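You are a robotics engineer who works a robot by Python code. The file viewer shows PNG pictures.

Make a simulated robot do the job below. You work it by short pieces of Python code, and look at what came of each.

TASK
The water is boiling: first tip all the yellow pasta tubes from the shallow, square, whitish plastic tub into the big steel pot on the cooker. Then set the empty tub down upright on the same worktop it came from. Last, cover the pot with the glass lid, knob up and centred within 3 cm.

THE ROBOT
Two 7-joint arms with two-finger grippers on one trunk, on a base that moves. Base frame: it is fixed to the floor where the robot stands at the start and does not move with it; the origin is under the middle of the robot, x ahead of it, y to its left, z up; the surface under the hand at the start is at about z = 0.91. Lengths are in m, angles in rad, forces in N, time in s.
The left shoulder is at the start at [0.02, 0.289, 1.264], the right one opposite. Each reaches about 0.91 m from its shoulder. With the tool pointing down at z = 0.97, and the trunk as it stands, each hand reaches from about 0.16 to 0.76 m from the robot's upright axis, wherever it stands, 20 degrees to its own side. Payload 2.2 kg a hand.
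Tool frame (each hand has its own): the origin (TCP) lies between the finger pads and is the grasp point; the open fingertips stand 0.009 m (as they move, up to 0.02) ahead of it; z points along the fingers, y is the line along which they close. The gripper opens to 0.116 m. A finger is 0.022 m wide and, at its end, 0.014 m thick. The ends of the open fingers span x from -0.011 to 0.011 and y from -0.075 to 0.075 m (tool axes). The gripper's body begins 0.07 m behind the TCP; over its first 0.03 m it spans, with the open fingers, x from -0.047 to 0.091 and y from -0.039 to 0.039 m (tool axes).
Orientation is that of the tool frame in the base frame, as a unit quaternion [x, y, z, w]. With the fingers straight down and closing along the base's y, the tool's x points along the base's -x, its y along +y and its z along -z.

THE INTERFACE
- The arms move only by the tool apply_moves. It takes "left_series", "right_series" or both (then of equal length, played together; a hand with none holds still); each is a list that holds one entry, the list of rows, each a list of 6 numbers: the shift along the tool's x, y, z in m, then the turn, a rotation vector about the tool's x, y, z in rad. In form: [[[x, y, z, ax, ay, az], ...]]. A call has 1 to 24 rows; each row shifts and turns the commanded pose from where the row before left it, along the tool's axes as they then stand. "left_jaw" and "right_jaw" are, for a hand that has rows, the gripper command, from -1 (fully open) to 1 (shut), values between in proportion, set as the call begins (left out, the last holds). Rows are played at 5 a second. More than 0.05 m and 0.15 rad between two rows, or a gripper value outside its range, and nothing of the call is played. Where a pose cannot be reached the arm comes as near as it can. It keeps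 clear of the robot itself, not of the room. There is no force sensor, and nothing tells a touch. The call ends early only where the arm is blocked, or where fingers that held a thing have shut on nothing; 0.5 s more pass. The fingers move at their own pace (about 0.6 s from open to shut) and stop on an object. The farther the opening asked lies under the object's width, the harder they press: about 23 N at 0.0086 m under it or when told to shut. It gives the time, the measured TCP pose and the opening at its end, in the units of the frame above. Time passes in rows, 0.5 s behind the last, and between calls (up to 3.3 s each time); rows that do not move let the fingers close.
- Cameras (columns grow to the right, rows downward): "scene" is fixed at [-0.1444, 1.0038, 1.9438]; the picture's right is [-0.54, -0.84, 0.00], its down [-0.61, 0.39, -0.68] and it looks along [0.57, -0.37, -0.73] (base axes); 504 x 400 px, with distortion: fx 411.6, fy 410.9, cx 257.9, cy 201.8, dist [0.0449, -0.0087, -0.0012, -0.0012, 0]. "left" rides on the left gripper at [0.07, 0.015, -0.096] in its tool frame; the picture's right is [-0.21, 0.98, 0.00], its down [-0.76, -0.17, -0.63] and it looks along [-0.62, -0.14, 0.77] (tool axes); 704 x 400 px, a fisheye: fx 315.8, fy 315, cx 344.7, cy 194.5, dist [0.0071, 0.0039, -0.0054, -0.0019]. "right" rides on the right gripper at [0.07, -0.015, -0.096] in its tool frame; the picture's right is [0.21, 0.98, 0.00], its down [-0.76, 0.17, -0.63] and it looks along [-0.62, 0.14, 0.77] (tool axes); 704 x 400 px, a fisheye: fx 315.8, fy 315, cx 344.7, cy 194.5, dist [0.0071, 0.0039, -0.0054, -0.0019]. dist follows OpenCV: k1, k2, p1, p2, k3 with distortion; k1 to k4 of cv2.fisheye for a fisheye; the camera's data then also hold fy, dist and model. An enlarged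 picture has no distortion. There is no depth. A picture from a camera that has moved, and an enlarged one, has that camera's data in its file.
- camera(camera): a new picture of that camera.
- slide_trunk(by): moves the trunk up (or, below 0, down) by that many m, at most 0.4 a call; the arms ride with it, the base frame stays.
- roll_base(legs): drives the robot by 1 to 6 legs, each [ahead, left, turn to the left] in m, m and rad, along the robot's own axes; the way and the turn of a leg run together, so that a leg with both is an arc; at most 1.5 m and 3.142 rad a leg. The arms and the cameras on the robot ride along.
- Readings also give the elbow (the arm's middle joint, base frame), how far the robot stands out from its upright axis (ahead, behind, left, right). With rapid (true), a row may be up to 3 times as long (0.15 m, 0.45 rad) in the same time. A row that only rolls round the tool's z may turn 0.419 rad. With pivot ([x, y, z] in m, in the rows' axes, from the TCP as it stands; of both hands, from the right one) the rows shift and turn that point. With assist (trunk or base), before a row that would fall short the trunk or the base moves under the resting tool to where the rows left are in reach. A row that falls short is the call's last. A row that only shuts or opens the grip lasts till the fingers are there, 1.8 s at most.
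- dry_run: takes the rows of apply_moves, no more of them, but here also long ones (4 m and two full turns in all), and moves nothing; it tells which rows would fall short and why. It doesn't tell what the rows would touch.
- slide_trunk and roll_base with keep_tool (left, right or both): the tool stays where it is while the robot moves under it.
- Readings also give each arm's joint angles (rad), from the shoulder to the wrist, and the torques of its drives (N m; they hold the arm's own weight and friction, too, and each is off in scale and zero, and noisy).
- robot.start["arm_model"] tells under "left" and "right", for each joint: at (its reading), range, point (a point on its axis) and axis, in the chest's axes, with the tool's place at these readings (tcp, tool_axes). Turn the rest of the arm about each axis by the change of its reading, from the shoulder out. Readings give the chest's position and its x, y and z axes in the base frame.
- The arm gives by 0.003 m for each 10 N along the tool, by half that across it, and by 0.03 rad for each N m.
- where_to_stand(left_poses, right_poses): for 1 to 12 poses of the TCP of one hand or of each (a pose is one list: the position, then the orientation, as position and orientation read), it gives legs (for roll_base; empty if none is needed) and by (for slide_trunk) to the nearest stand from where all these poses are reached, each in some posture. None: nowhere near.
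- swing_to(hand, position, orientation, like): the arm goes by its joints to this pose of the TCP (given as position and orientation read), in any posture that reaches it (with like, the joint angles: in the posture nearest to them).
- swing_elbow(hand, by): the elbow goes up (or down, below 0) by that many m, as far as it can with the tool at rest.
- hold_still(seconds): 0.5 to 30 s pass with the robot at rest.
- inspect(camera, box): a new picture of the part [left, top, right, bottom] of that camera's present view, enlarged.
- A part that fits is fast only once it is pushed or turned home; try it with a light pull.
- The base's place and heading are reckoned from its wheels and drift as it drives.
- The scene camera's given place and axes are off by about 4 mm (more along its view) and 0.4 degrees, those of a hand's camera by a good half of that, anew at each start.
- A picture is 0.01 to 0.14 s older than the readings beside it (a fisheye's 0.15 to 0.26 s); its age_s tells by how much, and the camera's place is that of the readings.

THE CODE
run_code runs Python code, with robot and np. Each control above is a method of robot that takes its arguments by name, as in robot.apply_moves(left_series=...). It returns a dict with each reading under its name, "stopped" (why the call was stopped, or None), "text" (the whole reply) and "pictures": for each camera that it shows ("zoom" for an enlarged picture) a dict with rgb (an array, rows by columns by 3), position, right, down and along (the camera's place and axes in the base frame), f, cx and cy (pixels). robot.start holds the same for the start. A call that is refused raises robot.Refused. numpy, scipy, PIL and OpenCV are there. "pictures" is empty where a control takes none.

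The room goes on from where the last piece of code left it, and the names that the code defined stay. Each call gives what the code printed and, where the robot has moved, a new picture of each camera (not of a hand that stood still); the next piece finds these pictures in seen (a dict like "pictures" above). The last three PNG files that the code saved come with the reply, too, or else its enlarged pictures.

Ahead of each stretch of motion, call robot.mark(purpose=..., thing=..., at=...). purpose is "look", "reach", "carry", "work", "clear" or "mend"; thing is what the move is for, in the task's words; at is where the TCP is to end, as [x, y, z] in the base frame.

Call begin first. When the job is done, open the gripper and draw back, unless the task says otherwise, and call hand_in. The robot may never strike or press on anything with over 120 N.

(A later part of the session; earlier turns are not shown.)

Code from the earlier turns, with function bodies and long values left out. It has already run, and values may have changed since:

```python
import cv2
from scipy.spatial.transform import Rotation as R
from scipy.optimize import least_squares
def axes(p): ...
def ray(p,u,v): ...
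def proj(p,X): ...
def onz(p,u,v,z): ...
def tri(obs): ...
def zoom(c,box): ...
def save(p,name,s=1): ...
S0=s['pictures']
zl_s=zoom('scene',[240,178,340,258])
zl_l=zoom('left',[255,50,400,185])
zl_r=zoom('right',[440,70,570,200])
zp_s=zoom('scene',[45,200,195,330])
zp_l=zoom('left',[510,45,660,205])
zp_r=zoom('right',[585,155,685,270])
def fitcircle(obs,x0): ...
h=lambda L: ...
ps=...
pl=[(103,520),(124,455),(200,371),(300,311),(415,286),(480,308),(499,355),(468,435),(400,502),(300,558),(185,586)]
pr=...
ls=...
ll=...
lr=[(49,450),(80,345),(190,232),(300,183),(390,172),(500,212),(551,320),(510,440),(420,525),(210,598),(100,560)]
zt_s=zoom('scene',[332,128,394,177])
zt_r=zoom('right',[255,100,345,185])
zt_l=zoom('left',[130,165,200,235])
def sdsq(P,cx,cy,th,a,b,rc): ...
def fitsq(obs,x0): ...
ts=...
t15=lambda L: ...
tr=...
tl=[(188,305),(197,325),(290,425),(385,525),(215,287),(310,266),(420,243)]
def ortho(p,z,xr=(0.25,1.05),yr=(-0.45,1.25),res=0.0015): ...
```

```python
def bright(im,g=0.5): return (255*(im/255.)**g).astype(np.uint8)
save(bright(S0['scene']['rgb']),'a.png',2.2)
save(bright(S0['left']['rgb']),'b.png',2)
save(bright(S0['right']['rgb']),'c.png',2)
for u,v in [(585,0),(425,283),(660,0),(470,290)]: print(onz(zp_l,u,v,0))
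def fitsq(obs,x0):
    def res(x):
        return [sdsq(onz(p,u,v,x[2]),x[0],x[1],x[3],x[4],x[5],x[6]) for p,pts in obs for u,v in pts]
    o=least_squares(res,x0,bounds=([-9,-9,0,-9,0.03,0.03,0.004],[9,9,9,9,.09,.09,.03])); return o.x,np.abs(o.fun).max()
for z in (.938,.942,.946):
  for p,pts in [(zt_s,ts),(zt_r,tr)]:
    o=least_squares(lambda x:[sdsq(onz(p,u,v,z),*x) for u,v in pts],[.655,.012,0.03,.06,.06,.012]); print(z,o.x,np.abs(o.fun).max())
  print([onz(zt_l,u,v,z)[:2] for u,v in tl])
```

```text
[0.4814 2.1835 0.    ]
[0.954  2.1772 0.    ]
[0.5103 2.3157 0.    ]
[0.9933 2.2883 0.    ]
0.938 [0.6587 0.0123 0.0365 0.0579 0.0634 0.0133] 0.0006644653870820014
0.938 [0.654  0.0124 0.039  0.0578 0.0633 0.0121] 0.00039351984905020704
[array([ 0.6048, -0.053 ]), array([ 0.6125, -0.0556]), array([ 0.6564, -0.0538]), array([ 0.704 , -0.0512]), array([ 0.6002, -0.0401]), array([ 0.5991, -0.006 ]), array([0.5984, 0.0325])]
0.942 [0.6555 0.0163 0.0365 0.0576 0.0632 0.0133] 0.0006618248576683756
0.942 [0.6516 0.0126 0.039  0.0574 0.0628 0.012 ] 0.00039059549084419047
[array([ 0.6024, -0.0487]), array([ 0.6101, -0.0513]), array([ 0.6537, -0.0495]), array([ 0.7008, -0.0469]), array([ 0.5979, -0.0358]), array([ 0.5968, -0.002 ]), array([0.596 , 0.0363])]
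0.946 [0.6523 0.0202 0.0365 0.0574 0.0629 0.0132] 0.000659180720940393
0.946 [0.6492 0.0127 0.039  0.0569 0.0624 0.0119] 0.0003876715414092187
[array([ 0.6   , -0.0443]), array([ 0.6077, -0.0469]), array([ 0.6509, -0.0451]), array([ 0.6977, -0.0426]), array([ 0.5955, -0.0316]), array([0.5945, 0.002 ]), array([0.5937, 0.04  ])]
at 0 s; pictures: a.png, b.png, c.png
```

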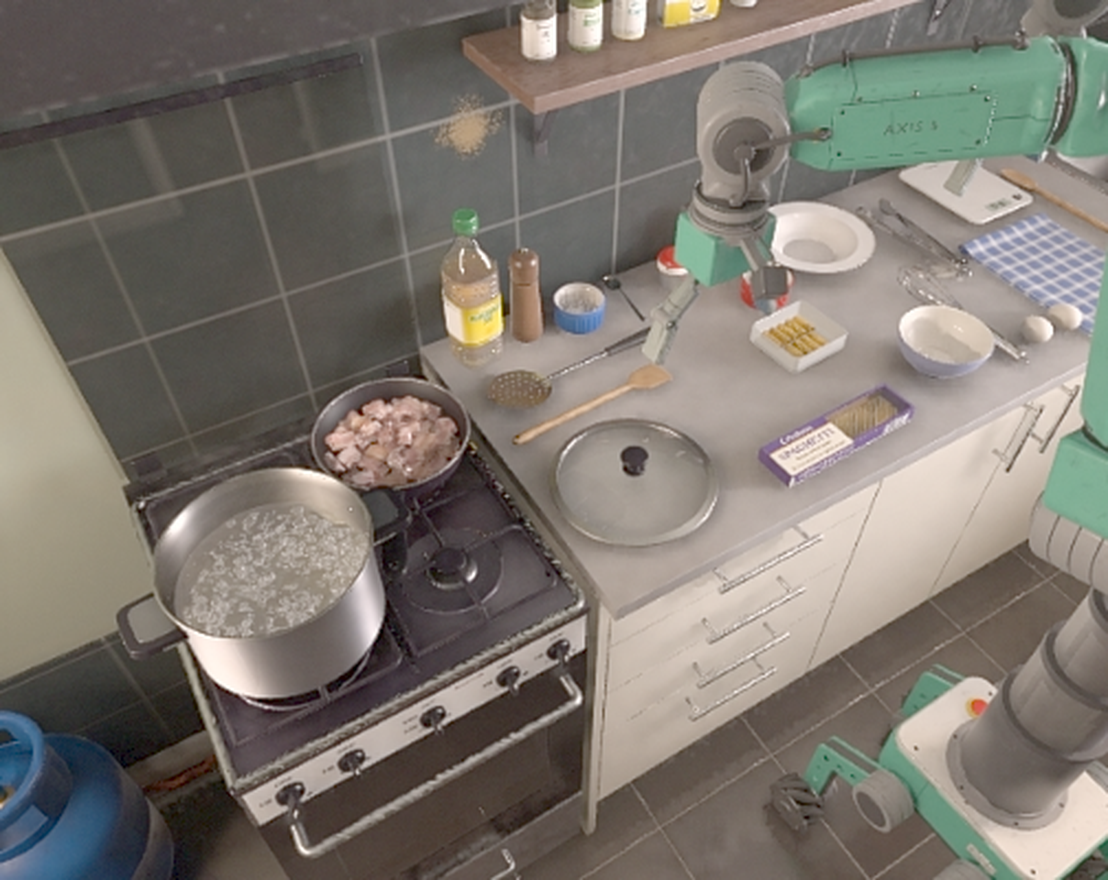

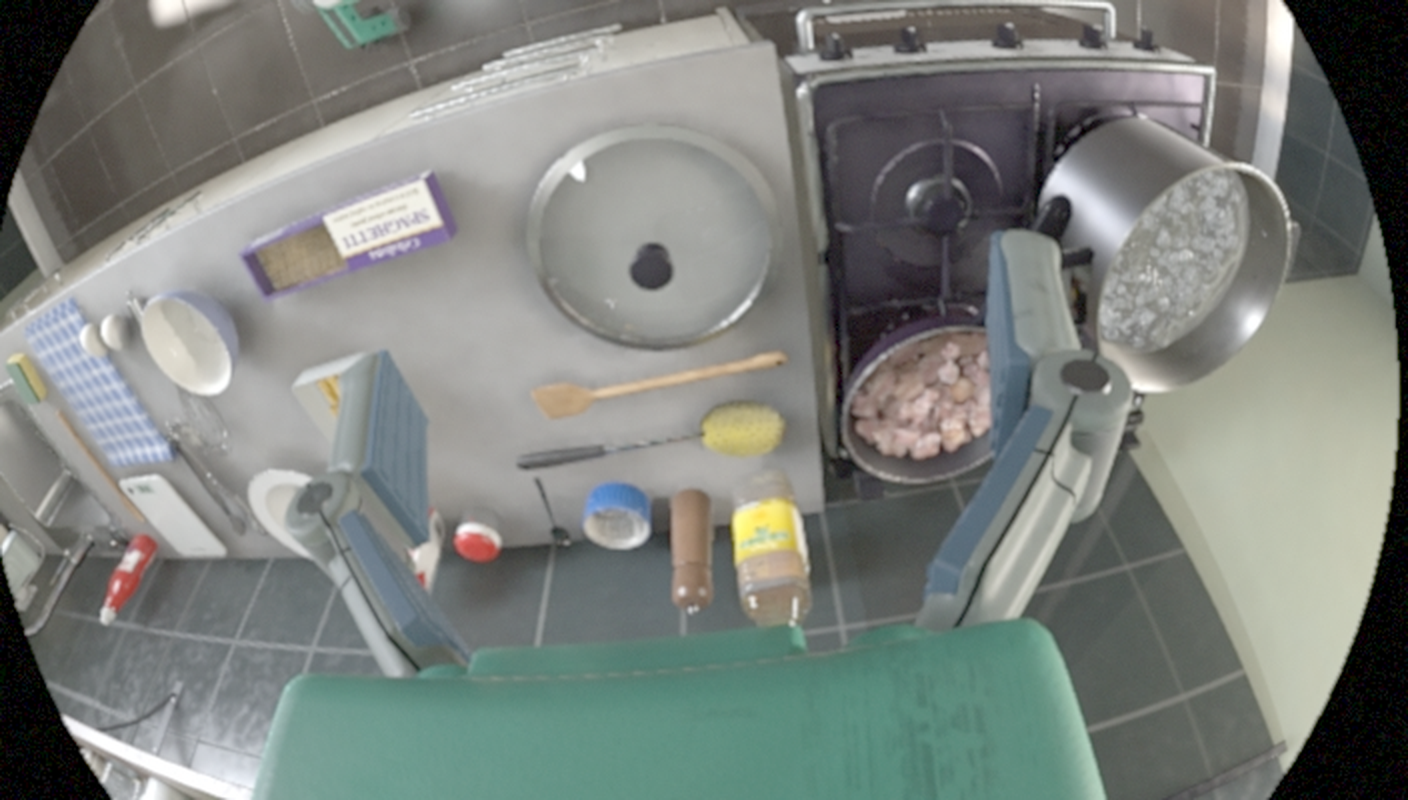

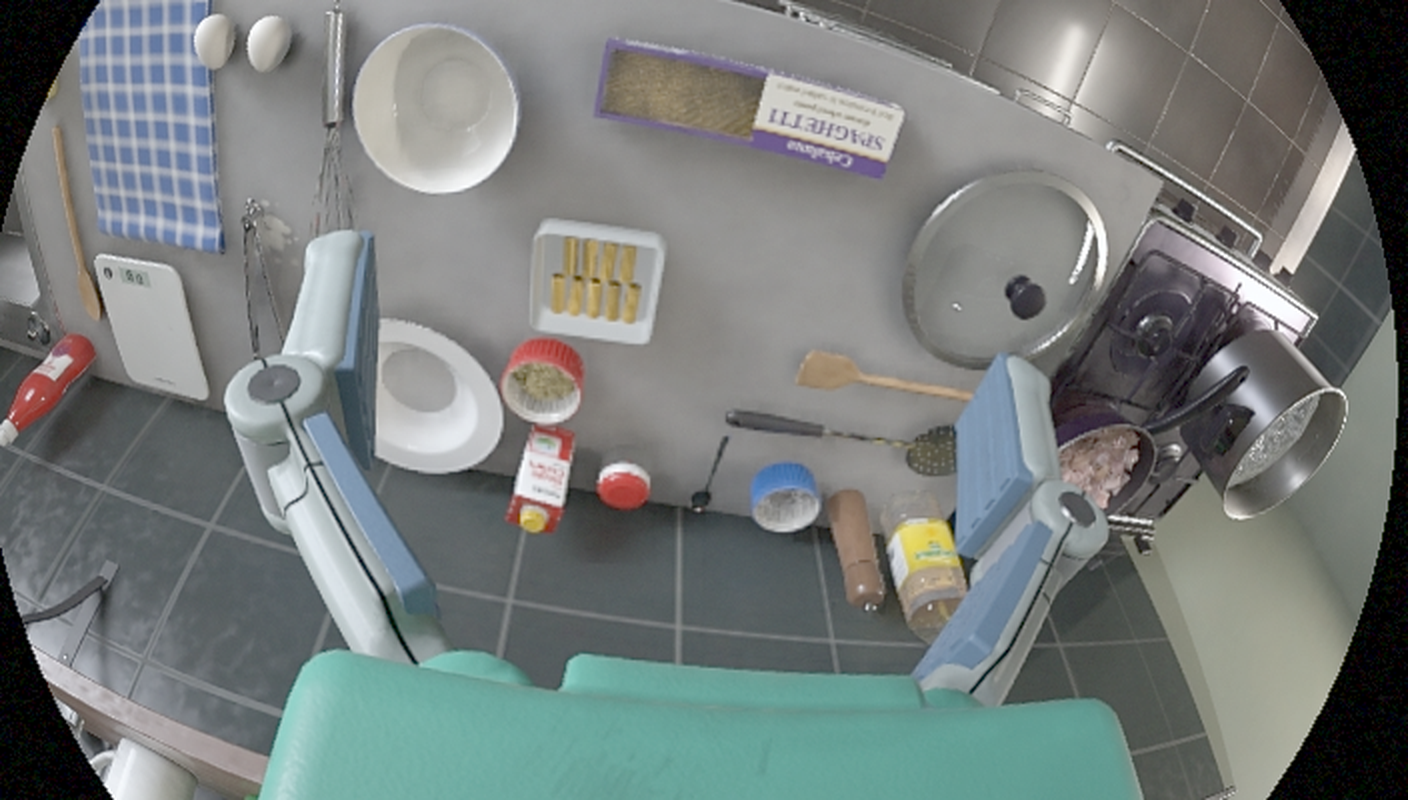

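```python
for z in (1.5,1.6,1.7): print('hood edge if z',z,onz(S0['scene'],0,50,z),onz(S0['scene'],170,17,z),onz(S0['scene'],235,2,z))
for u,v in t15([(762,330),(742,540),(788,572),(755,765)]): print('pasta edge',onz(zt_r,u,v,.921))
print('wheel',onz(S0['scene'],795/2.2,800/2.2,.05))
RD=R.from_quat([0,1,0,0])
def Rz(a): return R.from_rotvec([0,0,a])
def Rx(a): return R.from_rotvec([a,0,0])
def Ry(a): return R.from_rotvec([0,a,0])
last=dict(robot.start)
def pose(hand='left',r=None):
    r=r or last
    return np.array(r[hand+'_position']),R.from_quat(r[hand+'_orientation'])
def rows_of(poses,start):
    p,Q=start; out=[]
    for p2,Q2 in poses:
        out.append([float(x) for x in np.r_[Q.inv().apply(p2-p),(Q.inv()*Q2).as_rotvec()]]); p,Q=np.array(p2),Q2
    return out
def ease(n,ramp=0.3):
    t=(np.arange(n)+.5)/n; v=np.minimum(1,np.minimum(t,1-t)/ramp); v=np.sin(v*np.pi/2); return np.cumsum(v)/v.sum()
def bez(P,t):
    P=[np.array(x,float) for x in P]
    while len(P)>1: P=[a*(1-t)+b*t for a,b in zip(P[:-1],P[1:])]
    return P[0]
def path(start,ctrl,Q1,n,ramp=.3,rot=(0,1)):
    P=[start[0]]+list(ctrl); tt=np.linspace(0,1,400); X=np.array([bez(P,t) for t in tt]); L=np.r_[0,np.cumsum(np.linalg.norm(np.diff(X,axis=0),axis=1))]
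    w=(start[1].inv()*Q1).as_rotvec()
    out=[]
    for e in ease(n,ramp):
        f=np.clip((e-rot[0])/(rot[1]-rot[0]),0,1)
        out.append((bez(P,np.interp(e*L[-1],L,tt)),start[1]*R.from_rotvec(w*f)))
    return out
def lim(rows):
    a=np.array(rows); return len(a),np.linalg.norm(a[:,:3],axis=1).max().round(4),np.linalg.norm(a[:,3:],axis=1).max().round(4)
AM=robot.start['arm_model']
def fk(q,hand='left'):
    m=AM[hand]; Rm=np.eye(3); t=np.zeros(3); pts=[]
    for i in range(7):
        p=np.array(m['point'][i]); a=np.array(m['axis'][i]); a=a/np.linalg.norm(a); Ri=R.from_rotvec(a*(q[i]-m['at'][i])).as_matrix()
        pts.append(Rm@p+t); t=t+Rm@(p-Ri@p); Rm=Rm@Ri
    return Rm@np.array(m['tcp'])+t, R.from_matrix(Rm@np.array(m['tool_axes']).T), np.array(pts)
def ik(p,Q,q0,chest,hand='left'):
    rg=np.array(AM[hand]['range'])
    def res(q):
        a,b,_=fk(q,hand); return np.r_[(a+chest-p)*3,(Q.inv()*b).as_rotvec(),0.02*(q-q0)]
    o=least_squares(res,np.clip(q0,rg[:,0]+1e-3,rg[:,1]-1e-3),bounds=(rg[:,0],rg[:,1])); return o.x,np.linalg.norm(o.fun[:6])
AL=np.radians(35); YAW=0.038
QG=Rz(YAW)*Ry(-AL)*RD
print(QG.as_matrix())
tubc=np.array([0.6523,0.0135,0.941])
PG=tubc+Rz(YAW).apply([-0.021,0.062,0.0]); print(PG)
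PRE=PG+np.array([-0.022,0,0.065])
pp=path(pose(),[[0.47,0.45,1.10],[0.56,0.09,1.08],PRE],QG,20,rot=(0,.9))
rows=rows_of(pp,pose()); print(lim(rows))
print(robot.dry_run(left_series=[rows+rows_of([(PG,QG)],pp[-1])])['text'])
q=np.array(last['left_joint angles']); ch=np.array(last['chest position'])
for p_,Q_ in pp+[(PG,QG)]:
    q,e=ik(p_,Q_,q,ch); print(p_,q.round(2),round(e,4),(fk(q)[2][3]+ch).round(3))
```

```text
hood edge if z 1.5 [0.8893 1.0072 1.5   ] [0.8555 0.6223 1.5   ] [0.8489 0.4379 1.5   ]
hood edge if z 1.6 [0.6564 1.0064 1.6   ] [0.6302 0.7082 1.6   ] [0.6251 0.5654 1.6   ]
hood edge if z 1.7 [0.4235 1.0056 1.7   ] [0.4049 0.7942 1.7   ] [0.4013 0.6929 1.7   ]
pasta edge [0.6055 0.0466 0.921 ]
pasta edge [0.6467 0.0498 0.921 ]
pasta edge [0.6514 0.059  0.921 ]
pasta edge [0.6936 0.0599 0.921 ]
wheel [0.2347 0.197  0.05  ]
[[-0.8186 -0.038   0.5732]
 [-0.0311  0.9993  0.0218]
 [-0.5736 -0.     -0.8192]]
[0.629  0.0747 0.941 ]
(20, np.float64(0.0419), np.float64(0.0436))
left hand would fall short: row 15, 16, 17, 18, 19, 20, 21 (row 15: the arm would meet the robot's body; short by 0.032 m and 0.035 rad; the last pose is in reach with the trunk moved by -0.3 m; with assist the robot looks for a place from which the rows are in reach)
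[0.3562 0.5174 1.3757] [ 2.87 -0.14 -0.87  1.67  0.3  -1.4  -0.89] 0.0 [0.137 0.261 1.61 ]
[0.3623 0.5133 1.3614] [ 2.86 -0.14 -0.86  1.71  0.33 -1.35 -0.89] 0.0001 [0.14  0.259 1.609]
[0.372  0.5057 1.3391] [ 2.85 -0.15 -0.83  1.76  0.36 -1.27 -0.89] 0.0001 [0.144 0.255 1.607]
[0.3848 0.4935 1.3109] [ 2.83 -0.16 -0.79  1.83  0.42 -1.17 -0.89] 0.0001 [0.15  0.251 1.605]
[0.4    0.4761 1.2798] [ 2.81 -0.17 -0.74  1.9   0.48 -1.06 -0.89] 0.0001 [0.157 0.245 1.601]
[0.4162 0.4539 1.2487] [ 2.79 -0.19 -0.67  1.97  0.56 -0.94 -0.89] 0.0001 [0.165 0.238 1.597]
[0.4325 0.4282 1.2199] [ 2.77 -0.2  -0.59  2.02  0.65 -0.82 -0.9 ] 0.0001 [0.173 0.231 1.592]
[0.4486 0.3998 1.1936] [ 2.75 -0.21 -0.5   2.06  0.73 -0.71 -0.9 ] 0.0001 [0.181 0.224 1.587]
[0.4644 0.3691 1.1699] [ 2.73 -0.23 -0.41  2.09  0.82 -0.59 -0.89] 0.0001 [0.189 0.218 1.581]
[0.4799 0.3366 1.1485] [ 2.7  -0.23 -0.3   2.1   0.91 -0.48 -0.89] 0.0002 [0.198 0.211 1.575]
[0.4952 0.3027 1.1291] [ 2.67 -0.24 -0.2   2.1   0.99 -0.36 -0.89] 0.0002 [0.207 0.206 1.568]
[0.5102 0.2677 1.1115] [ 2.63 -0.25 -0.1   2.09  1.06 -0.25 -0.88] 0.0002 [0.218 0.201 1.56 ]
[0.5251 0.2321 1.0952] [ 2.59 -0.25  0.    2.05  1.11 -0.13 -0.87] 0.0002 [0.23  0.197 1.55 ]
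[0.5401 0.1961 1.0798] [ 2.54 -0.26  0.09  2.01  1.14 -0.02 -0.84] 0.0002 [0.244 0.19  1.537]
[0.5552 0.1604 1.0648] [ 2.48 -0.29  0.16  1.94  1.16  0.07 -0.81] 0.0002 [0.257 0.178 1.52 ]
[0.57   0.1278 1.0502] [ 2.42 -0.34  0.2   1.87  1.18  0.14 -0.77] 0.0001 [0.268 0.161 1.501]
[0.5838 0.1012 1.0358] [ 2.36 -0.4   0.19  1.79  1.3   0.14 -0.84] 0.0011 [0.274 0.139 1.481]
[0.5957 0.0836 1.0218] [ 2.3  -0.4   0.21  1.71  1.48  0.18 -1.02] 0.0015 [0.287 0.139 1.465]
[0.6041 0.076  1.0104] [ 2.25 -0.4   0.22  1.66  1.54  0.2  -1.09] 0.0005 [0.296 0.139 1.452]
[0.607  0.0747 1.006 ] [ 2.24 -0.4   0.21  1.64  1.55  0.21 -1.1 ] 0.0001 [0.299 0.139 1.447]
[0.629  0.0747 0.941 ] [ 2.04 -0.39  0.17  1.48  1.4   0.24 -1.  ] 0.0007 [0.332 0.143 1.388]
at 0 s; pictures: scene
```

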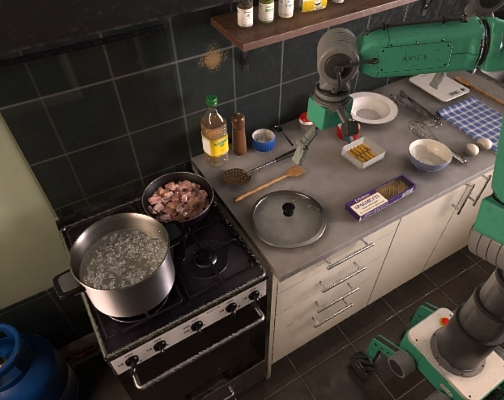

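```python
AL=np.radians(37)
QG=Rz(YAW)*Ry(-AL)*RD
GOFF=np.array([-0.024,0.062,0.0])      # TCP in tub frame (origin rim centre)
LIP=np.array([0,-0.063,0.])
PG=tubc+Rz(YAW).apply(GOFF); PRE=PG+np.array([-0.015,0,0.06])
pot=np.array([0.592,0.952,1.069])
def tubpose(lip,psi,th):
    T=Rz(psi)*Rx(th); return np.array(lip)+T.apply(GOFF-LIP), T*Ry(-AL)*RD
def pourpose(pot,psi,th):
    d=np.degrees(th)
    off=np.interp(d,[0,45,90,135],[-0.045,-0.01,0.012,0.012]); hz=np.interp(d,[0,45,90,110,135],[0.07,0.045,0.02,0.02,0.045])
    return tubpose(pot+Rz(psi).apply([0,off,hz]),psi,th)
# rough hand model
g=lambda xs,ys,zs:np.array([[x,y,z] for x in np.linspace(*xs,5) for y in np.linspace(*ys,5) for z in np.linspace(*zs,5)])
HAND=np.vstack([g((-.047,.047),(-.05,.05),(-.16,-.07)),g((.05,.105),(-.04,.04),(-.13,-.08)),g((-.05,.05),(-.05,.05),(-.26,-.16))])
def potclear(p,Q,pot):
    X=p+Q.apply(HAND); r=np.hypot(X[:,0]-pot[0],X[:,1]-pot[1]); dz=np.maximum(X[:,2]-pot[2],0); return np.hypot(r-.126,dz).min().round(3), X[:,2].min().round(3)
st=pose('right')
pp=path(st,[[0.53,0.07,1.25],[0.60,0.075,1.1],PRE],QG,14,rot=(0,.9))
for psi,B in [(0,.8),(.4,.75),(.7,.75)]:
    print('psi',psi,B)
    q=np.array(last['right_joint angles']); ch=np.array(last['chest position'])
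    potr=pot-[0,B,0]
    P0=pourpose(potr,psi,0)
    lift=path((PG,QG),[PG+[0,0,.12],P0[0]],P0[1],8,rot=(.15,1))
    pour=[pourpose(potr,psi,t) for t in np.radians(np.arange(15,136,15))]
    seq=pp+[(PG,QG)]+lift+pour
    for i,(p_,Q_) in enumerate(seq):
        q,e=ik(p_,Q_,q,ch,'right')
        if i in(7,14,18) or i>21: print(p_,q.round(2),round(e,4),(fk(q,'right')[2][3]+ch).round(2),potclear(p_,Q_,potr))
    sq=pp[3::5]+[(PG,QG)]+lift[1::3]+pour+pour[-3::-2]
    print(robot.dry_run(right_series=[rows_of(sq,st)])['text'])
```

```text
psi 0 0.8
[0.5536 0.0708 1.1718] [ 2.47 -0.39  0.59  1.37 -0.53 -0.74  0.99] 0.0001 [ 0.24 -0.14  1.51] (np.float64(0.141), np.float64(1.201))
[0.626  0.0745 0.941 ] [ 1.84 -0.4   0.53  1.15 -1.6  -0.62  1.73] 0.0002 [ 0.34 -0.13  1.33] (np.float64(0.0), np.float64(0.942))
[0.6074 0.1251 1.0635] [ 2.03 -0.4   0.75  1.16 -1.41 -0.81  1.55] 0.0002 [ 0.32 -0.13  1.39] (np.float64(0.0), np.float64(1.064))
[0.568 0.232 1.139] [ 1.66 -0.4   1.57  0.98 -2.12 -1.43  1.41] 0.0709 [ 0.34 -0.12  1.29] (np.float64(0.079), np.float64(1.14))
[0.568  0.2394 1.163 ] [ 1.65 -0.38  1.65  0.98 -2.14 -1.31  1.51] 0.0001 [ 0.34 -0.12  1.29] (np.float64(0.092), np.float64(1.153))
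[0.568  0.2386 1.1848] [ 1.6  -0.25  1.72  1.17 -2.22 -1.19  1.68] 0.0003 [ 0.36 -0.17  1.28] (np.float64(0.104), np.float64(1.165))
[0.568  0.2304 1.2024] [ 1.51 -0.13  1.79  1.34 -2.34 -1.06  1.85] 0.0003 [ 0.38 -0.21  1.25] (np.float64(0.112), np.float64(1.175))
[0.568  0.2118 1.2139] [ 1.38 -0.02  1.87  1.5  -2.51 -0.92  2.  ] 0.0003 [ 0.38 -0.25  1.21] (np.float64(0.116), np.float64(1.18))
[0.568  0.189  1.2181] [ 1.21  0.05  1.98  1.61 -2.69 -0.77  2.12] 0.0003 [ 0.37 -0.28  1.15] (np.float64(0.11), np.float64(1.177))
[0.568 0.164 1.214] [ 0.98  0.07  2.12  1.68 -2.86 -0.59  2.16] 0.0004 [ 0.33 -0.29  1.07] (np.float64(0.095), np.float64(1.164))
[0.568  0.1316 1.2097] [ 0.72  0.02  2.32  1.71 -2.86 -0.38  2.03] 0.0005 [ 0.28 -0.27  1.01] (np.float64(0.062), np.float64(1.1))
[0.568  0.1015 1.2073] [ 0.58 -0.01  2.41  1.7  -2.86 -0.14  2.05] 0.0002 [ 0.24 -0.27  0.97] (np.float64(0.038), np.float64(1.045))
[0.568  0.0756 1.2024] [ 0.48 -0.06  2.48  1.65 -2.83  0.12  2.08] 0.0002 [ 0.21 -0.25  0.96] (np.float64(0.018), np.float64(0.999))
right hand would fall short: row 7, 8 (row 7: joint 2 at its end (1 is at the shoulder); short by 0.032 m and 0.0 rad; no clear posture reaches the last pose from here; it does with the base 0.1 m ahead and 0.0 to the left; it does with the tool turned by [0.14, 0.157, 0.157] rad about the base axes; with assist the robot looks for a place from which the rows are in reach)
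psi 0.4 0.75
[0.5536 0.0708 1.1718] [ 2.47 -0.39  0.59  1.37 -0.53 -0.74  0.99] 0.0001 [ 0.24 -0.14  1.51] (np.float64(0.148), np.float64(1.201))
[0.626  0.0745 0.941 ] [ 1.84 -0.4   0.53  1.15 -1.6  -0.62  1.73] 0.0002 [ 0.34 -0.13  1.33] (np.float64(0.0), np.float64(0.942))
[0.5951 0.1424 1.0689] [ 2.06 -0.38  0.78  1.22 -1.44 -0.72  1.45] 0.0002 [ 0.32 -0.13  1.4 ] (np.float64(0.01), np.float64(1.07))
[0.5387 0.2663 1.139 ] [ 1.68 -0.4   1.55  1.02 -2.03 -1.24  1.11] 0.0231 [ 0.34 -0.12  1.3 ] (np.float64(0.079), np.float64(1.14))
[0.5359 0.2732 1.163 ] [ 1.64 -0.34  1.66  1.06 -2.   -1.13  1.18] 0.0001 [ 0.35 -0.14  1.29] (np.float64(0.092), np.float64(1.153))
[0.5362 0.2724 1.1848] [ 1.58 -0.24  1.75  1.17 -1.99 -1.01  1.25] 0.0002 [ 0.37 -0.17  1.27] (np.float64(0.104), np.float64(1.165))
[0.5394 0.2649 1.2024] [ 1.49 -0.15  1.84  1.26 -1.98 -0.87  1.31] 0.0002 [ 0.37 -0.21  1.24] (np.float64(0.112), np.float64(1.175))
[0.5466 0.2478 1.2139] [ 1.37 -0.06  1.93  1.33 -1.94 -0.72  1.32] 0.0001 [ 0.38 -0.24  1.2 ] (np.float64(0.116), np.float64(1.18))
[0.5555 0.2268 1.2181] [ 1.24  0.    2.01  1.38 -1.85 -0.56  1.27] 0.0002 [ 0.37 -0.26  1.16] (np.float64(0.11), np.float64(1.177))
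[0.5652 0.2037 1.214 ] [ 1.07  0.02  2.13  1.4  -1.66 -0.44  1.07] 0.0007 [ 0.35 -0.27  1.11] (np.float64(0.095), np.float64(1.164))
[0.5778 0.1739 1.2097] [ 0.86 -0.04  2.36  1.38 -1.41 -0.47  0.75] 0.0009 [ 0.31 -0.25  1.05] (np.float64(0.062), np.float64(1.1))
[0.5896 0.1461 1.2073] [ 0.71 -0.14  2.57  1.34 -1.19 -0.54  0.5 ] 0.0007 [ 0.27 -0.22  1.01] (np.float64(0.038), np.float64(1.045))
[0.5996 0.1223 1.2024] [ 0.67 -0.14  2.57  1.29 -0.7  -0.53  0.17] 0.0009 [ 0.26 -0.22  1.  ] (np.float64(0.018), np.float64(0.999))
right hand would fall short: row 7, 20 (row 7: joint 2 at its end (1 is at the shoulder); short by 0.012 m and 0.017 rad; no clear posture reaches the last pose from here; it does with the base 0.071 m ahead and 0.071 to the left; it does with the tool turned by [0.07, 0.192, 0.157] rad about the base axes; with assist the robot looks for a place from which the rows are in reach)
psi 0.7 0.75
[0.5536 0.0708 1.1718] [ 2.47 -0.39  0.59  1.37 -0.53 -0.74  0.99] 0.0001 [ 0.24 -0.14  1.51] (np.float64(0.148), np.float64(1.201))
[0.626  0.0745 0.941 ] [ 1.84 -0.4   0.53  1.15 -1.6  -0.62  1.73] 0.0002 [ 0.34 -0.13  1.33] (np.float64(0.0), np.float64(0.942))
[0.5899 0.1347 1.0679] [ 2.08 -0.33  0.78  1.3  -1.48 -0.63  1.4 ] 0.0002 [ 0.32 -0.15  1.41] (np.float64(0.018), np.float64(1.069))
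[0.5221 0.2477 1.139 ] [ 2.08 -0.37  1.05  1.2  -1.35 -0.69  0.92] 0.0001 [ 0.31 -0.13  1.41] (np.float64(0.079), np.float64(1.14))
[0.5173 0.2534 1.163 ] [ 2.01 -0.26  1.17  1.22 -1.26 -0.64  0.86] 0.0002 [ 0.34 -0.17  1.4 ] (np.float64(0.092), np.float64(1.153))
[0.5179 0.2528 1.1848] [ 1.9  -0.15  1.3   1.22 -1.16 -0.59  0.78] 0.0002 [ 0.36 -0.2   1.37] (np.float64(0.104), np.float64(1.165))
[0.5231 0.2465 1.2024] [ 1.77 -0.06  1.45  1.23 -1.06 -0.57  0.68] 0.0002 [ 0.37 -0.24  1.33] (np.float64(0.112), np.float64(1.175))
[0.5351 0.2323 1.2139] [ 1.6   0.01  1.61  1.21 -0.94 -0.58  0.56] 0.0003 [ 0.38 -0.26  1.28] (np.float64(0.116), np.float64(1.18))
[0.5498 0.2149 1.2181] [ 1.43  0.04  1.79  1.18 -0.82 -0.61  0.43] 0.0003 [ 0.38 -0.27  1.22] (np.float64(0.11), np.float64(1.177))
[0.5659 0.1957 1.214 ] [ 1.26  0.04  1.96  1.13 -0.7  -0.66  0.31] 0.0003 [ 0.37 -0.27  1.16] (np.float64(0.095), np.float64(1.164))
[0.5868 0.171  1.2097] [ 1.12  0.01  2.12  1.05 -0.57 -0.75  0.22] 0.0003 [ 0.35 -0.27  1.12] (np.float64(0.062), np.float64(1.1))
[0.6062 0.1479 1.2073] [ 1.02 -0.04  2.26  0.97 -0.45 -0.82  0.18] 0.0002 [ 0.34 -0.25  1.09] (np.float64(0.038), np.float64(1.045))
[0.6229 0.1281 1.2024] [ 0.94 -0.1   2.38  0.89 -0.33 -0.88  0.16] 0.0002 [ 0.32 -0.23  1.07] (np.float64(0.018), np.float64(0.999))
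every row is in reach
at 0 s; pictures: scene
```

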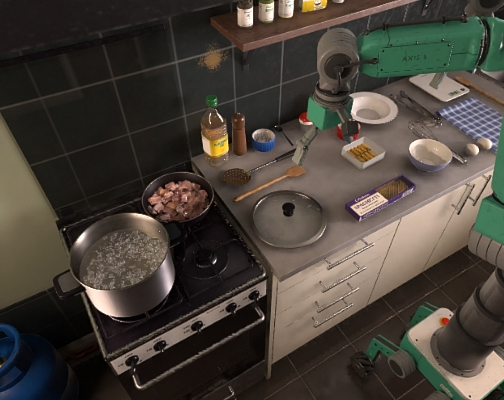

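```python
ch=np.array(last['chest position'])
def ik_el(p,Q,q0,ez,hand='left'):
    rg=np.array(AM[hand]['range'])
    def res(q):
        a,b,pts=fk(q,hand); return np.r_[(a+ch-p)*3,(Q.inv()*b).as_rotvec(),0.3*(pts[3][2]+ch[2]-ez),0.003*(q-q0)]
    o=least_squares(res,np.clip(q0,rg[:,0]+1e-3,rg[:,1]-1e-3),bounds=(rg[:,0],rg[:,1])); return o.x,np.linalg.norm(o.fun[:6])
def pourpose(pot,psi,th):
    d=np.degrees(th)
    off=np.interp(d,[0,45,90,135],[-0.04,0.005,0.028,0.015]); hz=np.interp(d,[0,45,90,105,135],[0.07,0.045,0.02,0.022,0.06])
    return tubpose(pot+Rz(psi).apply([-0.005,off,hz]),psi,th)
q0=np.array(last['left_joint angles']); st=pose()
HI=PG+[-0.035,0,0.12]
pp=path(st,[[0.47,0.45,1.15],[0.56,0.09,1.13],HI],QG,16,rot=(0,.9))
for psi,B in [(0,.35),(.4,.35)]:
    print('psi',psi)
    q=q0.copy(); potr=pot-[0,B,0]
    for i,(p_,Q_) in enumerate(pp): q,e=ik_el(p_,Q_,q,1.61+(1.25-1.61)*(i+1)/16)
    qHI=q.copy(); print('HI',q.round(2),e,(fk(q)[2][3]+ch).round(2))
    P0=pourpose(potr,psi,0)
    lift=path((PG,QG),[PG+[0,0,.2],P0[0]],P0[1],8,rot=(.15,1))
    pour=[pourpose(potr,psi,t) for t in np.radians(np.arange(15,136,15))]
    PD=PG+[0,0.14-B,0]
    back=pour[-2::-1]+[P0]+path(P0,[PD+[0,0,.2],PD],QG,8)
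    KN=np.array([.544,.44-B,.965]); toLid=path((PD,QG),[PD+[0,0,.1],KN+[0,0,.1],KN],RD,4)
    toPot=path((KN,RD),[KN+[0,0,.25],potr+[0,0,.1]],RD,6)
    seq=[(PG,QG)]+lift+pour+back+toLid+toPot
    for i,(p_,Q_) in enumerate(seq):
        q,e=ik(p_,Q_,q,ch)
        if i%2==0: print(i,p_,q.round(2),round(e,4),(fk(q)[2][3]+ch).round(2),potclear(p_,Q_,potr)[0])
print('joint-space swing')
for t in np.linspace(0,1,9):
    a,b,pts=fk(q0+(qHI-q0)*t); print((a+ch).round(3),(pts[3]+ch).round(2),(pts[5]+ch).round(2),b.apply([0,0,1]).round(2))
```

```text
psi 0
HI [ 2.39 -0.4   0.26  1.74  1.61  0.2  -1.14] 0.005487357706641644 [0.27 0.14 1.49]
0 [0.626  0.0745 0.941 ] [ 2.02 -0.33  0.24  1.51  1.22  0.34 -0.88] 0.0013 [0.34 0.16 1.39] 0.352
2 [0.6197 0.1351 1.0468] [ 2.31 -0.25  0.2   1.72  1.32  0.21 -1.01] 0.0003 [0.3  0.19 1.48] 0.295
4 [0.5985 0.3417 1.1171] [ 2.52  0.18 -0.    1.9   1.04  0.07 -1.19] 0.0002 [0.25 0.35 1.54] 0.124
6 [0.576  0.5604 1.137 ] [ 2.56  0.43 -0.38  1.69  0.83 -0.3  -1.33] 0.0003 [0.22 0.45 1.52] 0.072
8 [0.563 0.687 1.139] [ 2.48  0.58 -0.52  1.38  0.74 -0.56 -1.34] 0.0002 [0.22 0.5  1.48] 0.082
10 [0.563  0.7003 1.1848] [ 2.56  0.42 -0.53  1.58  0.66 -0.07 -1.49] 0.0003 [0.22 0.45 1.52] 0.107
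12 [0.563  0.6772 1.2139] [ 2.52  0.25 -0.49  1.79  0.55  0.48 -1.51] 0.0003 [0.25 0.39 1.53] 0.116
14 [0.563 0.63  1.214] [ 2.29  0.01 -0.5   1.91  0.64  1.   -1.52] 0.0002 [0.31 0.31 1.48] 0.095
16 [0.563  0.5588 1.2183] [ 2.04 -0.19 -0.54  1.91  0.85  1.42 -1.67] 0.0001 [0.35 0.23 1.41] 0.047
18 [0.563  0.5588 1.2183] [ 2.04 -0.19 -0.54  1.91  0.84  1.43 -1.67] 0.0001 [0.35 0.23 1.41] 0.047
20 [0.563 0.63  1.214] [ 2.29  0.03 -0.49  1.91  0.64  1.01 -1.54] 0.0002 [0.31 0.31 1.49] 0.095
22 [0.563  0.6772 1.2139] [ 2.52  0.26 -0.48  1.79  0.56  0.49 -1.54] 0.0002 [0.24 0.39 1.53] 0.116
24 [0.563  0.7003 1.1848] [ 2.56  0.43 -0.53  1.58  0.64 -0.07 -1.48] 0.0003 [0.22 0.45 1.52] 0.107
26 [0.563 0.687 1.139] [ 2.49  0.6  -0.5   1.38  0.69 -0.54 -1.31] 0.0003 [0.22 0.5  1.48] 0.082
28 [0.5755 0.5238 1.1372] [ 2.59  0.41 -0.32  1.77  0.8  -0.21 -1.27] 0.0004 [0.22 0.44 1.53] 0.074
30 [0.5971 0.2414 1.1192] [ 2.52 -0.07  0.08  1.91  1.1   0.08 -0.99] 0.0004 [0.26 0.26 1.54] 0.21
32 [ 0.6182 -0.0337  1.0567] [ 2.18 -0.35  0.53  1.4   1.79  0.58 -1.47] 0.0007 [0.31 0.15 1.44] 0.463
34 [ 0.626  -0.1355  0.941 ] [ 1.58 -0.4   0.9   0.85  1.32  0.95 -1.57] 0.0009 [0.35 0.12 1.25] 0.562
36 [ 0.5865 -0.0269  1.0275] [ 1.81 -0.02  1.09  1.31  1.62  1.1  -1.79] 0.0003 [0.38 0.25 1.34] 0.454
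38 [0.544 0.09  0.965] [ 1.71  0.26  1.09  1.44  1.79  1.15 -2.04] 0.0001 [0.38 0.35 1.3 ] 0.336
40 [0.5516 0.1715 1.1174] [ 1.95  0.47  1.17  1.53  1.92  1.38 -2.18] 0.0001 [0.34 0.43 1.38] 0.281
42 [0.5751 0.4218 1.1757] [ 2.04  0.84  1.13  1.36  1.89  1.57 -2.69] 0.0002 [0.26 0.54 1.37] 0.177
44 [0.592 0.602 1.169] [ 1.78  0.99  1.54  1.08  1.58  1.73 -3.  ] 0.0994 [0.24 0.58 1.31] 0.179
psi 0.4
HI [ 2.39 -0.4   0.26  1.74  1.61  0.2  -1.14] 0.005487357706641644 [0.27 0.14 1.49]
0 [0.626  0.0745 0.941 ] [ 2.02 -0.33  0.24  1.51  1.22  0.34 -0.88] 0.0013 [0.34 0.16 1.39] 0.352
2 [0.6169 0.1321 1.0459] [ 2.31 -0.26  0.21  1.73  1.34  0.22 -1.01] 0.0003 [0.3  0.19 1.48] 0.298
4 [0.5853 0.3326 1.1169] [ 2.53  0.09  0.01  1.95  1.15  0.16 -1.08] 0.0003 [0.25 0.32 1.55] 0.148
6 [0.5517 0.5456 1.137 ] [ 2.6   0.31 -0.38  1.86  1.03 -0.07 -1.19] 0.0003 [0.22 0.41 1.55] 0.092
8 [0.5322 0.669  1.139 ] [ 2.54  0.41 -0.59  1.66  0.97 -0.26 -1.17] 0.0001 [0.23 0.45 1.52] 0.082
10 [0.527  0.6812 1.1848] [ 2.38  0.04 -0.76  1.71  0.94 -0.11 -1.12] 0.0002 [0.28 0.32 1.51] 0.107
12 [0.536  0.6599 1.2139] [ 2.   -0.36 -1.11  1.75  0.97 -0.07 -0.99] 0.0007 [0.34 0.19 1.4 ] 0.116
14 [0.5544 0.6165 1.214 ] [ 1.96 -0.4  -0.88  1.72  1.65  0.58 -1.92] 0.0002 [0.35 0.17 1.38] 0.095
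16 [0.5821 0.5509 1.2183] [ 1.86 -0.4  -0.74  1.63  1.53  1.13 -2.12] 0.0002 [0.35 0.16 1.34] 0.047
18 [0.5821 0.5509 1.2183] [ 1.9  -0.37 -0.68  1.63  1.48  1.18 -2.13] 0.0001 [0.36 0.18 1.35] 0.047
20 [0.5544 0.6165 1.214 ] [ 2.14 -0.22 -0.6   1.72  1.45  0.85 -1.93] 0.0002 [0.34 0.23 1.44] 0.095
22 [0.536  0.6599 1.2139] [ 2.39 -0.   -0.55  1.75  1.46  0.52 -1.91] 0.0001 [0.29 0.3  1.51] 0.116
24 [0.527  0.6812 1.1848] [ 2.59  0.34 -0.46  1.71  1.67  0.32 -2.15] 0.0007 [0.22 0.42 1.54] 0.107
26 [0.5322 0.669  1.139 ] [ 2.77  0.82 -0.26  1.66  1.91  0.36 -2.49] 0.0006 [0.14 0.56 1.48] 0.082
28 [0.5508 0.5091 1.1372] [ 2.69  0.56 -0.11  1.92  1.48  0.33 -1.77] 0.0023 [0.18 0.48 1.53] 0.099
30 [0.5831 0.2323 1.1191] [ 2.47  0.16  0.37  1.93  1.42  0.53 -1.28] 0.0002 [0.27 0.33 1.53] 0.235
32 [ 0.6145 -0.037   1.0562] [ 2.12 -0.3   0.64  1.38  1.69  0.73 -1.4 ] 0.0006 [0.32 0.16 1.42] 0.469
34 [ 0.626  -0.1355  0.941 ] [ 1.58 -0.4   0.9   0.85  1.32  0.95 -1.57] 0.0008 [0.35 0.12 1.25] 0.562
36 [ 0.5865 -0.0269  1.0275] [ 1.81 -0.02  1.1   1.31  1.61  1.1  -1.79] 0.0003 [0.38 0.25 1.34] 0.454
38 [0.544 0.09  0.965] [ 1.71  0.26  1.09  1.44  1.79  1.15 -2.04] 0.0001 [0.38 0.35 1.3 ] 0.336
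40 [0.5516 0.1715 1.1174] [ 1.95  0.47  1.18  1.53  1.92  1.38 -2.18] 0.0001 [0.34 0.43 1.38] 0.281
42 [0.5751 0.4218 1.1757] [ 2.04  0.84  1.13  1.36  1.89  1.57 -2.69] 0.0002 [0.26 0.54 1.37] 0.177
44 [0.592 0.602 1.169] [ 1.78  0.99  1.54  1.08  1.58  1.73 -3.  ] 0.0994 [0.24 0.58 1.31] 0.179
joint-space swing
[0.349 0.513 1.387] [0.13 0.25 1.61] [0.35 0.51 1.59] [ 0.01  0.01 -1.  ]
[0.438 0.469 1.355] [0.15 0.24 1.6 ] [0.4  0.46 1.56] [ 0.17  0.02 -0.99]
[0.514 0.412 1.321] [0.18 0.23 1.59] [0.45 0.41 1.52] [ 0.32  0.   -0.95]
[0.573 0.348 1.285] [0.2  0.21 1.58] [0.48 0.36 1.47] [ 0.44 -0.04 -0.9 ]
[0.615 0.283 1.246] [0.21 0.2  1.56] [0.5  0.3  1.42] [ 0.54 -0.08 -0.84]
[0.638 0.22  1.204] [0.23 0.18 1.54] [0.51 0.24 1.37] [ 0.6  -0.1  -0.79]
[0.642 0.164 1.158] [0.25 0.17 1.53] [0.51 0.18 1.32] [ 0.64 -0.09 -0.76]
[0.627 0.115 1.109] [0.26 0.15 1.51] [0.49 0.12 1.27] [ 0.64 -0.05 -0.77]
[0.592 0.074 1.06 ] [0.27 0.14 1.49] [0.47 0.07 1.23] [ 0.6   0.02 -0.8 ]
at 0 s; pictures: none, as the robot has not moved
```

```python
def ik_el(p,Q,q0,E,hand='left'):
    rg=np.array(AM[hand]['range'])
    def res(q):
        a,b,pts=fk(q,hand); return np.r_[(a+ch-p)*10,3*(Q.inv()*b).as_rotvec(),0.3*(pts[3]+ch-E),0.003*(q-q0)]
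    o=least_squares(res,np.clip(q0,rg[:,0]+1e-3,rg[:,1]-1e-3),bounds=(rg[:,0],rg[:,1])); return o.x,np.linalg.norm(o.fun[:6])
E0=np.array(last['left_elbow'])
for E1 in ([0.3,0.38,1.40],[0.33,0.41,1.25]):
  psi,B=0.1,.35
  q=q0.copy(); potr=pot-[0,B,0]
  for i,(p_,Q_) in enumerate(pp): q,e=ik_el(p_,Q_,q,E0+(np.array(E1)-E0)*(i+1)/16)
  qHI=q.copy(); print('HI',q.round(2),e,(fk(q)[2][3]+ch).round(2))
  P0=pourpose(potr,psi,0)
  lift=path((PG,QG),[PG+[0,0,.2],P0[0]],P0[1],8,rot=(.15,1))
  pour=[pourpose(potr,psi,t) for t in np.radians(np.arange(15,136,15))]
  back=pour[-2::-1]+[P0]+path(P0,[PD+[0,0,.2],PD],QG,8)
  toLid=path((PD,QG),[PD+[0,0,.1],KN+[0,0,.1],KN],RD,4)
  toPot=path((KN,RD),[KN+[0,0,.25],potr+[0,0,.1]],Rz(.7)*RD,6)
  for i,(p_,Q_) in enumerate([(PG,QG)]+lift+pour+back+toLid+toPot):
        q,e=ik(p_,Q_,q,ch)
        if i%4==0 or i in (17,34,38): print(i,p_,q.round(2),round(e,4),(fk(q)[2][3]+ch).round(2),potclear(p_,Q_,potr)[0])
  for t in np.linspace(0,1,5):
    a,b,pts=fk(q0+(qHI-q0)*t); print((a+ch).round(3),(pts[3]+ch).round(2),(pts[5]+ch).round(2),b.apply([0,0,1]).round(2))
# dry run with the right hand aside
sq=pp[4::4]+[pp[-1],(PG,QG)]+lift[1::3]+pour[1::2]+[pour[-1]]+pour[-4::-3]+[back[-6],back[-3],back[-1],toLid[1],toLid[-1],toPot[2],toPot[-1]]
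sr=pose('right')
for dy in (-0.2,-0.3):
    rs=[(sr[0]+np.array([-0.03,dy,0])*min(1,(i+1)/3),sr[1]) for i in range(len(sq))]
    print(len(sq),robot.dry_run(left_series=[rows_of(sq,st)],right_series=[rows_of(rs,sr)])['text'])
```

```text
HI [ 1.97  0.23  0.96  1.74 -1.98 -1.01  1.75] 0.0005383022194674408 [0.36 0.34 1.39]
0 [0.626  0.0745 0.941 ] [ 1.73  0.15  0.88  1.51 -2.16 -0.9   1.79] 0.0002 [0.38 0.32 1.3 ] 0.352
4 [0.5949 0.34   1.117 ] [ 2.21  0.85  0.77  1.92 -1.93 -0.86  1.27] 0.0003 [0.24 0.55 1.4 ] 0.13
8 [0.5547 0.6837 1.139 ] [ 2.38  1.4   0.73  1.46 -1.52 -0.9   0.14] 0.0002 [0.09 0.64 1.31] 0.082
12 [0.5556 0.6739 1.2139] [ 2.44  1.22  0.58  1.8  -2.53 -1.31  0.44] 0.0002 [0.13 0.62 1.36] 0.116
16 [0.5675 0.5562 1.2183] [ 2.18  0.58  0.17  1.85 -2.86 -1.91  0.67] 0.0001 [0.29 0.48 1.42] 0.047
17 [0.5705 0.5261 1.2174] [ 2.1   0.35 -0.01  1.81 -2.77 -2.01  0.73] 0.0007 [0.33 0.41 1.41] 0.03
20 [0.5603 0.627  1.214 ] [ 2.41  0.72  0.12  1.87 -2.66 -1.49  0.84] 0.0002 [0.23 0.52 1.45] 0.095
24 [0.5533 0.6969 1.1848] [ 2.73  1.17  0.22  1.63 -1.96 -0.89  0.41] 0.0004 [0.11 0.62 1.39] 0.107
28 [0.5688 0.5211 1.1372] [ 2.56  1.13  0.41  1.81 -1.69 -0.75  0.74] 0.0007 [0.13 0.61 1.39] 0.08
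32 [ 0.6172 -0.0343  1.0566] [ 1.95 -0.1   0.92  1.39 -1.76 -0.96  1.69] 0.0004 [0.36 0.23 1.38] 0.465
34 [ 0.626  -0.1355  0.941 ] [ 1.58 -0.4   0.9   0.85 -1.82 -0.95  1.57] 0.0004 [0.35 0.12 1.25] 0.562
36 [ 0.5865 -0.0269  1.0275] [ 1.81 -0.02  1.1   1.31 -1.53 -1.1   1.35] 0.0003 [0.38 0.25 1.34] 0.454
38 [0.544 0.09  0.965] [ 1.71  0.26  1.09  1.44 -1.36 -1.15  1.1 ] 0.0001 [0.38 0.35 1.3 ] 0.336
40 [0.5516 0.1715 1.1174] [ 1.96  0.47  1.16  1.53 -1.21 -1.37  1.16] 0.0001 [0.34 0.43 1.38] 0.273
44 [0.592 0.602 1.169] [ 1.99  0.87  1.05  0.86 -1.24 -1.6   0.63] 0.0004 [0.26 0.55 1.36] 0.179
[0.349 0.513 1.387] [0.13 0.25 1.61] [0.35 0.51 1.59] [ 0.01  0.01 -1.  ]
[0.4   0.488 1.258] [0.21 0.28 1.57] [0.49 0.42 1.43] [-0.42  0.35 -0.84]
[0.478 0.422 1.143] [0.28 0.3  1.52] [0.53 0.28 1.29] [-0.23  0.66 -0.71]
[0.552 0.27  1.052] [0.33 0.32 1.46] [0.5  0.16 1.22] [ 0.24  0.54 -0.8 ]
[0.591 0.075 1.061] [0.36 0.34 1.39] [0.47 0.07 1.23] [ 0.6   0.02 -0.8 ]
HI [ 1.52  0.38  1.53  1.74 -2.27 -1.43  1.47] 0.00030517069364011015 [0.37 0.39 1.25]
0 [0.626  0.0745 0.941 ] [ 1.35  0.31  1.43  1.51 -2.43 -1.22  1.47] 0.0002 [0.37 0.37 1.19] 0.352
4 [0.5949 0.34   1.117 ] [ 1.6   1.01  1.57  1.92 -2.09 -1.25  1.06] 0.0002 [0.24 0.58 1.27] 0.13
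8 [0.5547 0.6837 1.139 ] [ 1.61  1.45  1.63  1.46 -1.65 -1.03  0.13] 0.0002 [0.1  0.64 1.27] 0.082
12 [0.5556 0.6739 1.2139] [ 1.67  1.35  1.53  1.8  -2.68 -1.44  0.21] 0.0002 [0.13 0.64 1.28] 0.116
16 [0.5675 0.5562 1.2183] [ 2.18  0.58  0.17  1.85 -2.86 -1.91  0.67] 0.0001 [0.29 0.48 1.42] 0.047
17 [0.5705 0.5261 1.2174] [ 2.1   0.35 -0.01  1.81 -2.77 -2.01  0.73] 0.0007 [0.33 0.41 1.41] 0.03
20 [0.5603 0.627  1.214 ] [ 2.41  0.72  0.12  1.87 -2.66 -1.49  0.84] 0.0002 [0.23 0.52 1.45] 0.095
24 [0.5533 0.6969 1.1848] [ 2.73  1.17  0.22  1.63 -1.96 -0.89  0.41] 0.0004 [0.11 0.62 1.39] 0.107
28 [0.5688 0.5211 1.1372] [ 2.56  1.13  0.41  1.81 -1.69 -0.75  0.74] 0.0007 [0.13 0.61 1.39] 0.08
32 [ 0.6172 -0.0343  1.0566] [ 1.95 -0.1   0.92  1.39 -1.76 -0.96  1.69] 0.0004 [0.36 0.23 1.38] 0.465
34 [ 0.626  -0.1355  0.941 ] [ 1.58 -0.4   0.9   0.85 -1.82 -0.95  1.57] 0.0004 [0.35 0.12 1.25] 0.562
36 [ 0.5865 -0.0269  1.0275] [ 1.81 -0.02  1.1   1.31 -1.53 -1.1   1.35] 0.0003 [0.38 0.25 1.34] 0.454
38 [0.544 0.09  0.965] [ 1.71  0.26  1.09  1.44 -1.36 -1.15  1.1 ] 0.0001 [0.38 0.35 1.3 ] 0.336
40 [0.5516 0.1715 1.1174] [ 1.96  0.47  1.16  1.53 -1.21 -1.37  1.16] 0.0001 [0.34 0.43 1.38] 0.273
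44 [0.592 0.602 1.169] [ 1.99  0.87  1.05  0.86 -1.24 -1.6   0.63] 0.0004 [0.26 0.55 1.36] 0.179
[0.349 0.513 1.387] [0.13 0.25 1.61] [0.35 0.51 1.59] [ 0.01  0.01 -1.  ]
[0.395 0.453 1.209] [0.25 0.29 1.55] [0.51 0.38 1.36] [-0.57  0.35 -0.74]
[0.449 0.353 1.064] [0.33 0.32 1.46] [0.52 0.21 1.2 ] [-0.32  0.7  -0.64]
[0.506 0.182 0.99 ] [0.37 0.35 1.35] [0.47 0.08 1.17] [ 0.18  0.47 -0.86]
[0.591 0.075 1.061] [0.37 0.39 1.25] [0.47 0.07 1.23] [ 0.6   0.02 -0.8 ]
22 left hand would fall short: row 3 (row 3: the arm would meet the robot's body; short by 0.094 m and 0.105 rad; another posture of the arm reaches the last pose; with assist the robot looks for a place from which the rows are in reach)
22 left hand would fall short: row 3 (row 3: the arm would meet the robot's body; short by 0.094 m and 0.105 rad; another posture of the arm reaches the last pose; with assist the robot looks for a place from which the rows are in reach)
at 0 s; pictures: scene
```

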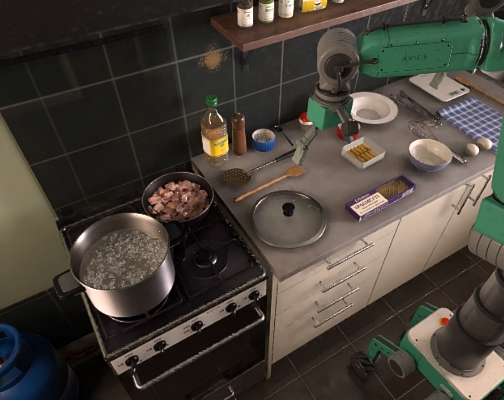

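```python
def jaw(w): return float(1-2*w/0.116)
def show(r,hands=('left','right')):
    print('t',r['time'],'stopped',r['stopped'],'base',r['robot x, y, heading'],'chest',r['chest position'])
    for h_ in hands: print(h_,r[h_+'_position'],r[h_+'_orientation'],'w',r[h_+'_width'],'q',r[h_+'_joint angles'],'tq',r[h_+'_joint torques'],'el',r[h_+'_elbow'])
CMD={'left':pose('left'),'right':pose('right')}
def go(left=None,right=None,lj=None,rj=None,**kw):
    global last
    a=dict(kw)
    for h_,ps_,j in(('left',left,lj),('right',right,rj)):
        if ps_ is not None:
            rw=rows_of(ps_,CMD[h_]); print(h_,lim(rw)); a[h_+'_series']=[rw]
            if j is not None: a[h_+'_jaw']=j
    r=robot.apply_moves(**a); last=r
    for h_,ps_ in(('left',left),('right',right)):
        if ps_ is not None:
            CMD[h_]=ps_[-1]; m=pose(h_); show(r,(h_,)); print(' err',m[0]-ps_[-1][0],(m[1]*ps_[-1][1].inv()).as_rotvec())
    return r
PRE=PG+np.array([-0.004,0,0.048])
pp=path(CMD['right'],[[0.52,0.066,1.24],[0.61,0.075,1.10],PRE],QG,14,rot=(0,.92))
print(robot.dry_run(right_series=[rows_of(pp+[(PG,QG)],CMD['right'])])['text'])
robot.mark(purpose='reach',thing='plastic tub with the pasta',at=[float(x) for x in PG])
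r=go(right=pp,rj=jaw(0.020)); print(r['text'])
```

```text
every row is in reach
right (14, np.float64(0.0417), np.float64(0.0639))
t 3.9 stopped None base [0.0012, -0.0028, -0.001] chest [0.0045, 0.0026, 1.263]
right [0.6201, 0.0738, 0.989] [-0.018, 0.949, 0.005, 0.315] w 0.0191 q [1.895, -0.26, 0.759, 1.279, -1.731, -0.78, 1.709] tq [18.91, 3.75, 5.36, -3.57, -0.73, 0.02, -0.22] el [0.3546, -0.1754, 1.3542]
 err [-0.0019 -0.0007  0.    ] [-0.002   0.0048 -0.0007]
time: 3.9
left_position: [0.3542, 0.5187, 1.3808]
left_orientation: [0.001, 1.0, 0.0, -0.001]
left_width: 0.1143
left_joint angles: [2.89, -0.155, -0.878, 1.676, 0.295, -1.424, -0.894]
left_joint torques: [10.94, -4.35, -3.94, -7.8, 0.03, 0.04, -0.01]
left_elbow: [0.1269, 0.2567, 1.6095]
right_position: [0.6201, 0.0738, 0.989]
right_orientation: [-0.018, 0.949, 0.005, 0.315]
right_width: 0.0191
right_joint angles: [1.895, -0.26, 0.759, 1.279, -1.731, -0.78, 1.709]
right_joint torques: [18.91, 3.75, 5.36, -3.57, -0.73, 0.02, -0.22]
right_elbow: [0.3546, -0.1754, 1.3542]
right joints allow a turn about the tool's z of: [1.396, -4.712]
trunk travel left (down, up): [-0.407, 0.083]
robot x, y, heading: [0.0012, -0.0028, -0.001]
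stands out: [0.642, 0.274, 0.592, 0.356]
chest position: [0.0045, 0.0026, 1.263]
chest axes: [[1.0, 0.0, -0.0038], [0.0, 1.0, -0.0025], [0.0038, 0.0025, 1.0]]
at 4 s; pictures: scene, right
```

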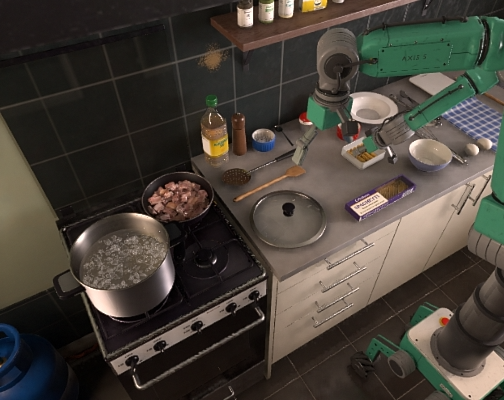

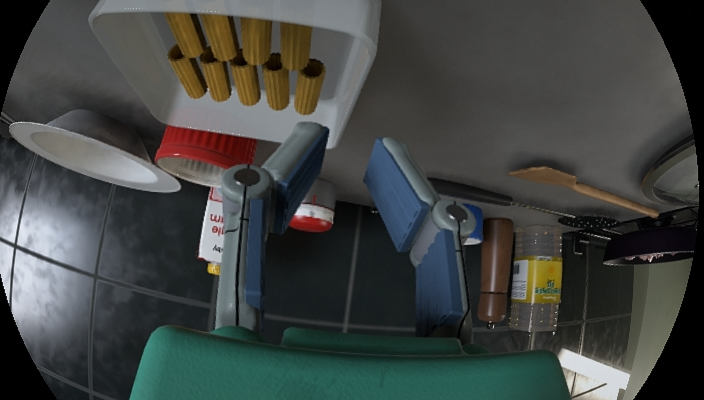

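```python
pr1=seen['right']
def sqpts(c,yaw,a=.0575,b=.063,rc=.012,n=8):
    out=[]
    for k,(sx,sy) in enumerate([(1,1),(-1,1),(-1,-1),(1,-1)]):
        for t in np.linspace(0,np.pi/2,n)+k*np.pi/2: out.append([sx*(a-rc)+rc*np.cos(t),sy*(b-rc)+rc*np.sin(t),0])
    out=np.array(out+[out[0]]); L=np.r_[0,np.cumsum(np.linalg.norm(np.diff(out,axis=0),axis=1))]; s_=np.linspace(0,L[-1],80)
    out=np.stack([np.interp(s_,L,out[:,i]) for i in range(3)],1)
    Q=Rz(yaw) if np.isscalar(yaw) else yaw
    return c+Q.apply(out)
def overlay(p,sets,name,s=2,g=0.75):
    im=cv2.resize(bright(p['rgb'],g),None,fx=s,fy=s,interpolation=cv2.INTER_CUBIC)
    for X,col in sets:
        for u,v in proj(p,X):
            if abs(u)<5000 and abs(v)<5000: cv2.circle(im,(int(round((u+.5)*s-.5)),int(round((v+.5)*s-.5))),2,col,-1)
    save(im,name)
pm,Qm=pose('right')
tips=pm+Qm.apply([[x,y,z] for x in(-.011,.011) for y in(-.0096,.0096) for z in(0,.02)])
overlay(pr1,[(sqpts(tubc,YAW),(255,0,0)),(tips,(0,255,0))],'a.png')
zz=zoom('scene',[332,115,412,180]); overlay(zz,[(sqpts(tubc,YAW),(255,0,0)),(tips,(0,255,0))],'b.png')
```

```text
at 4 s; pictures: a.png, b.png
```

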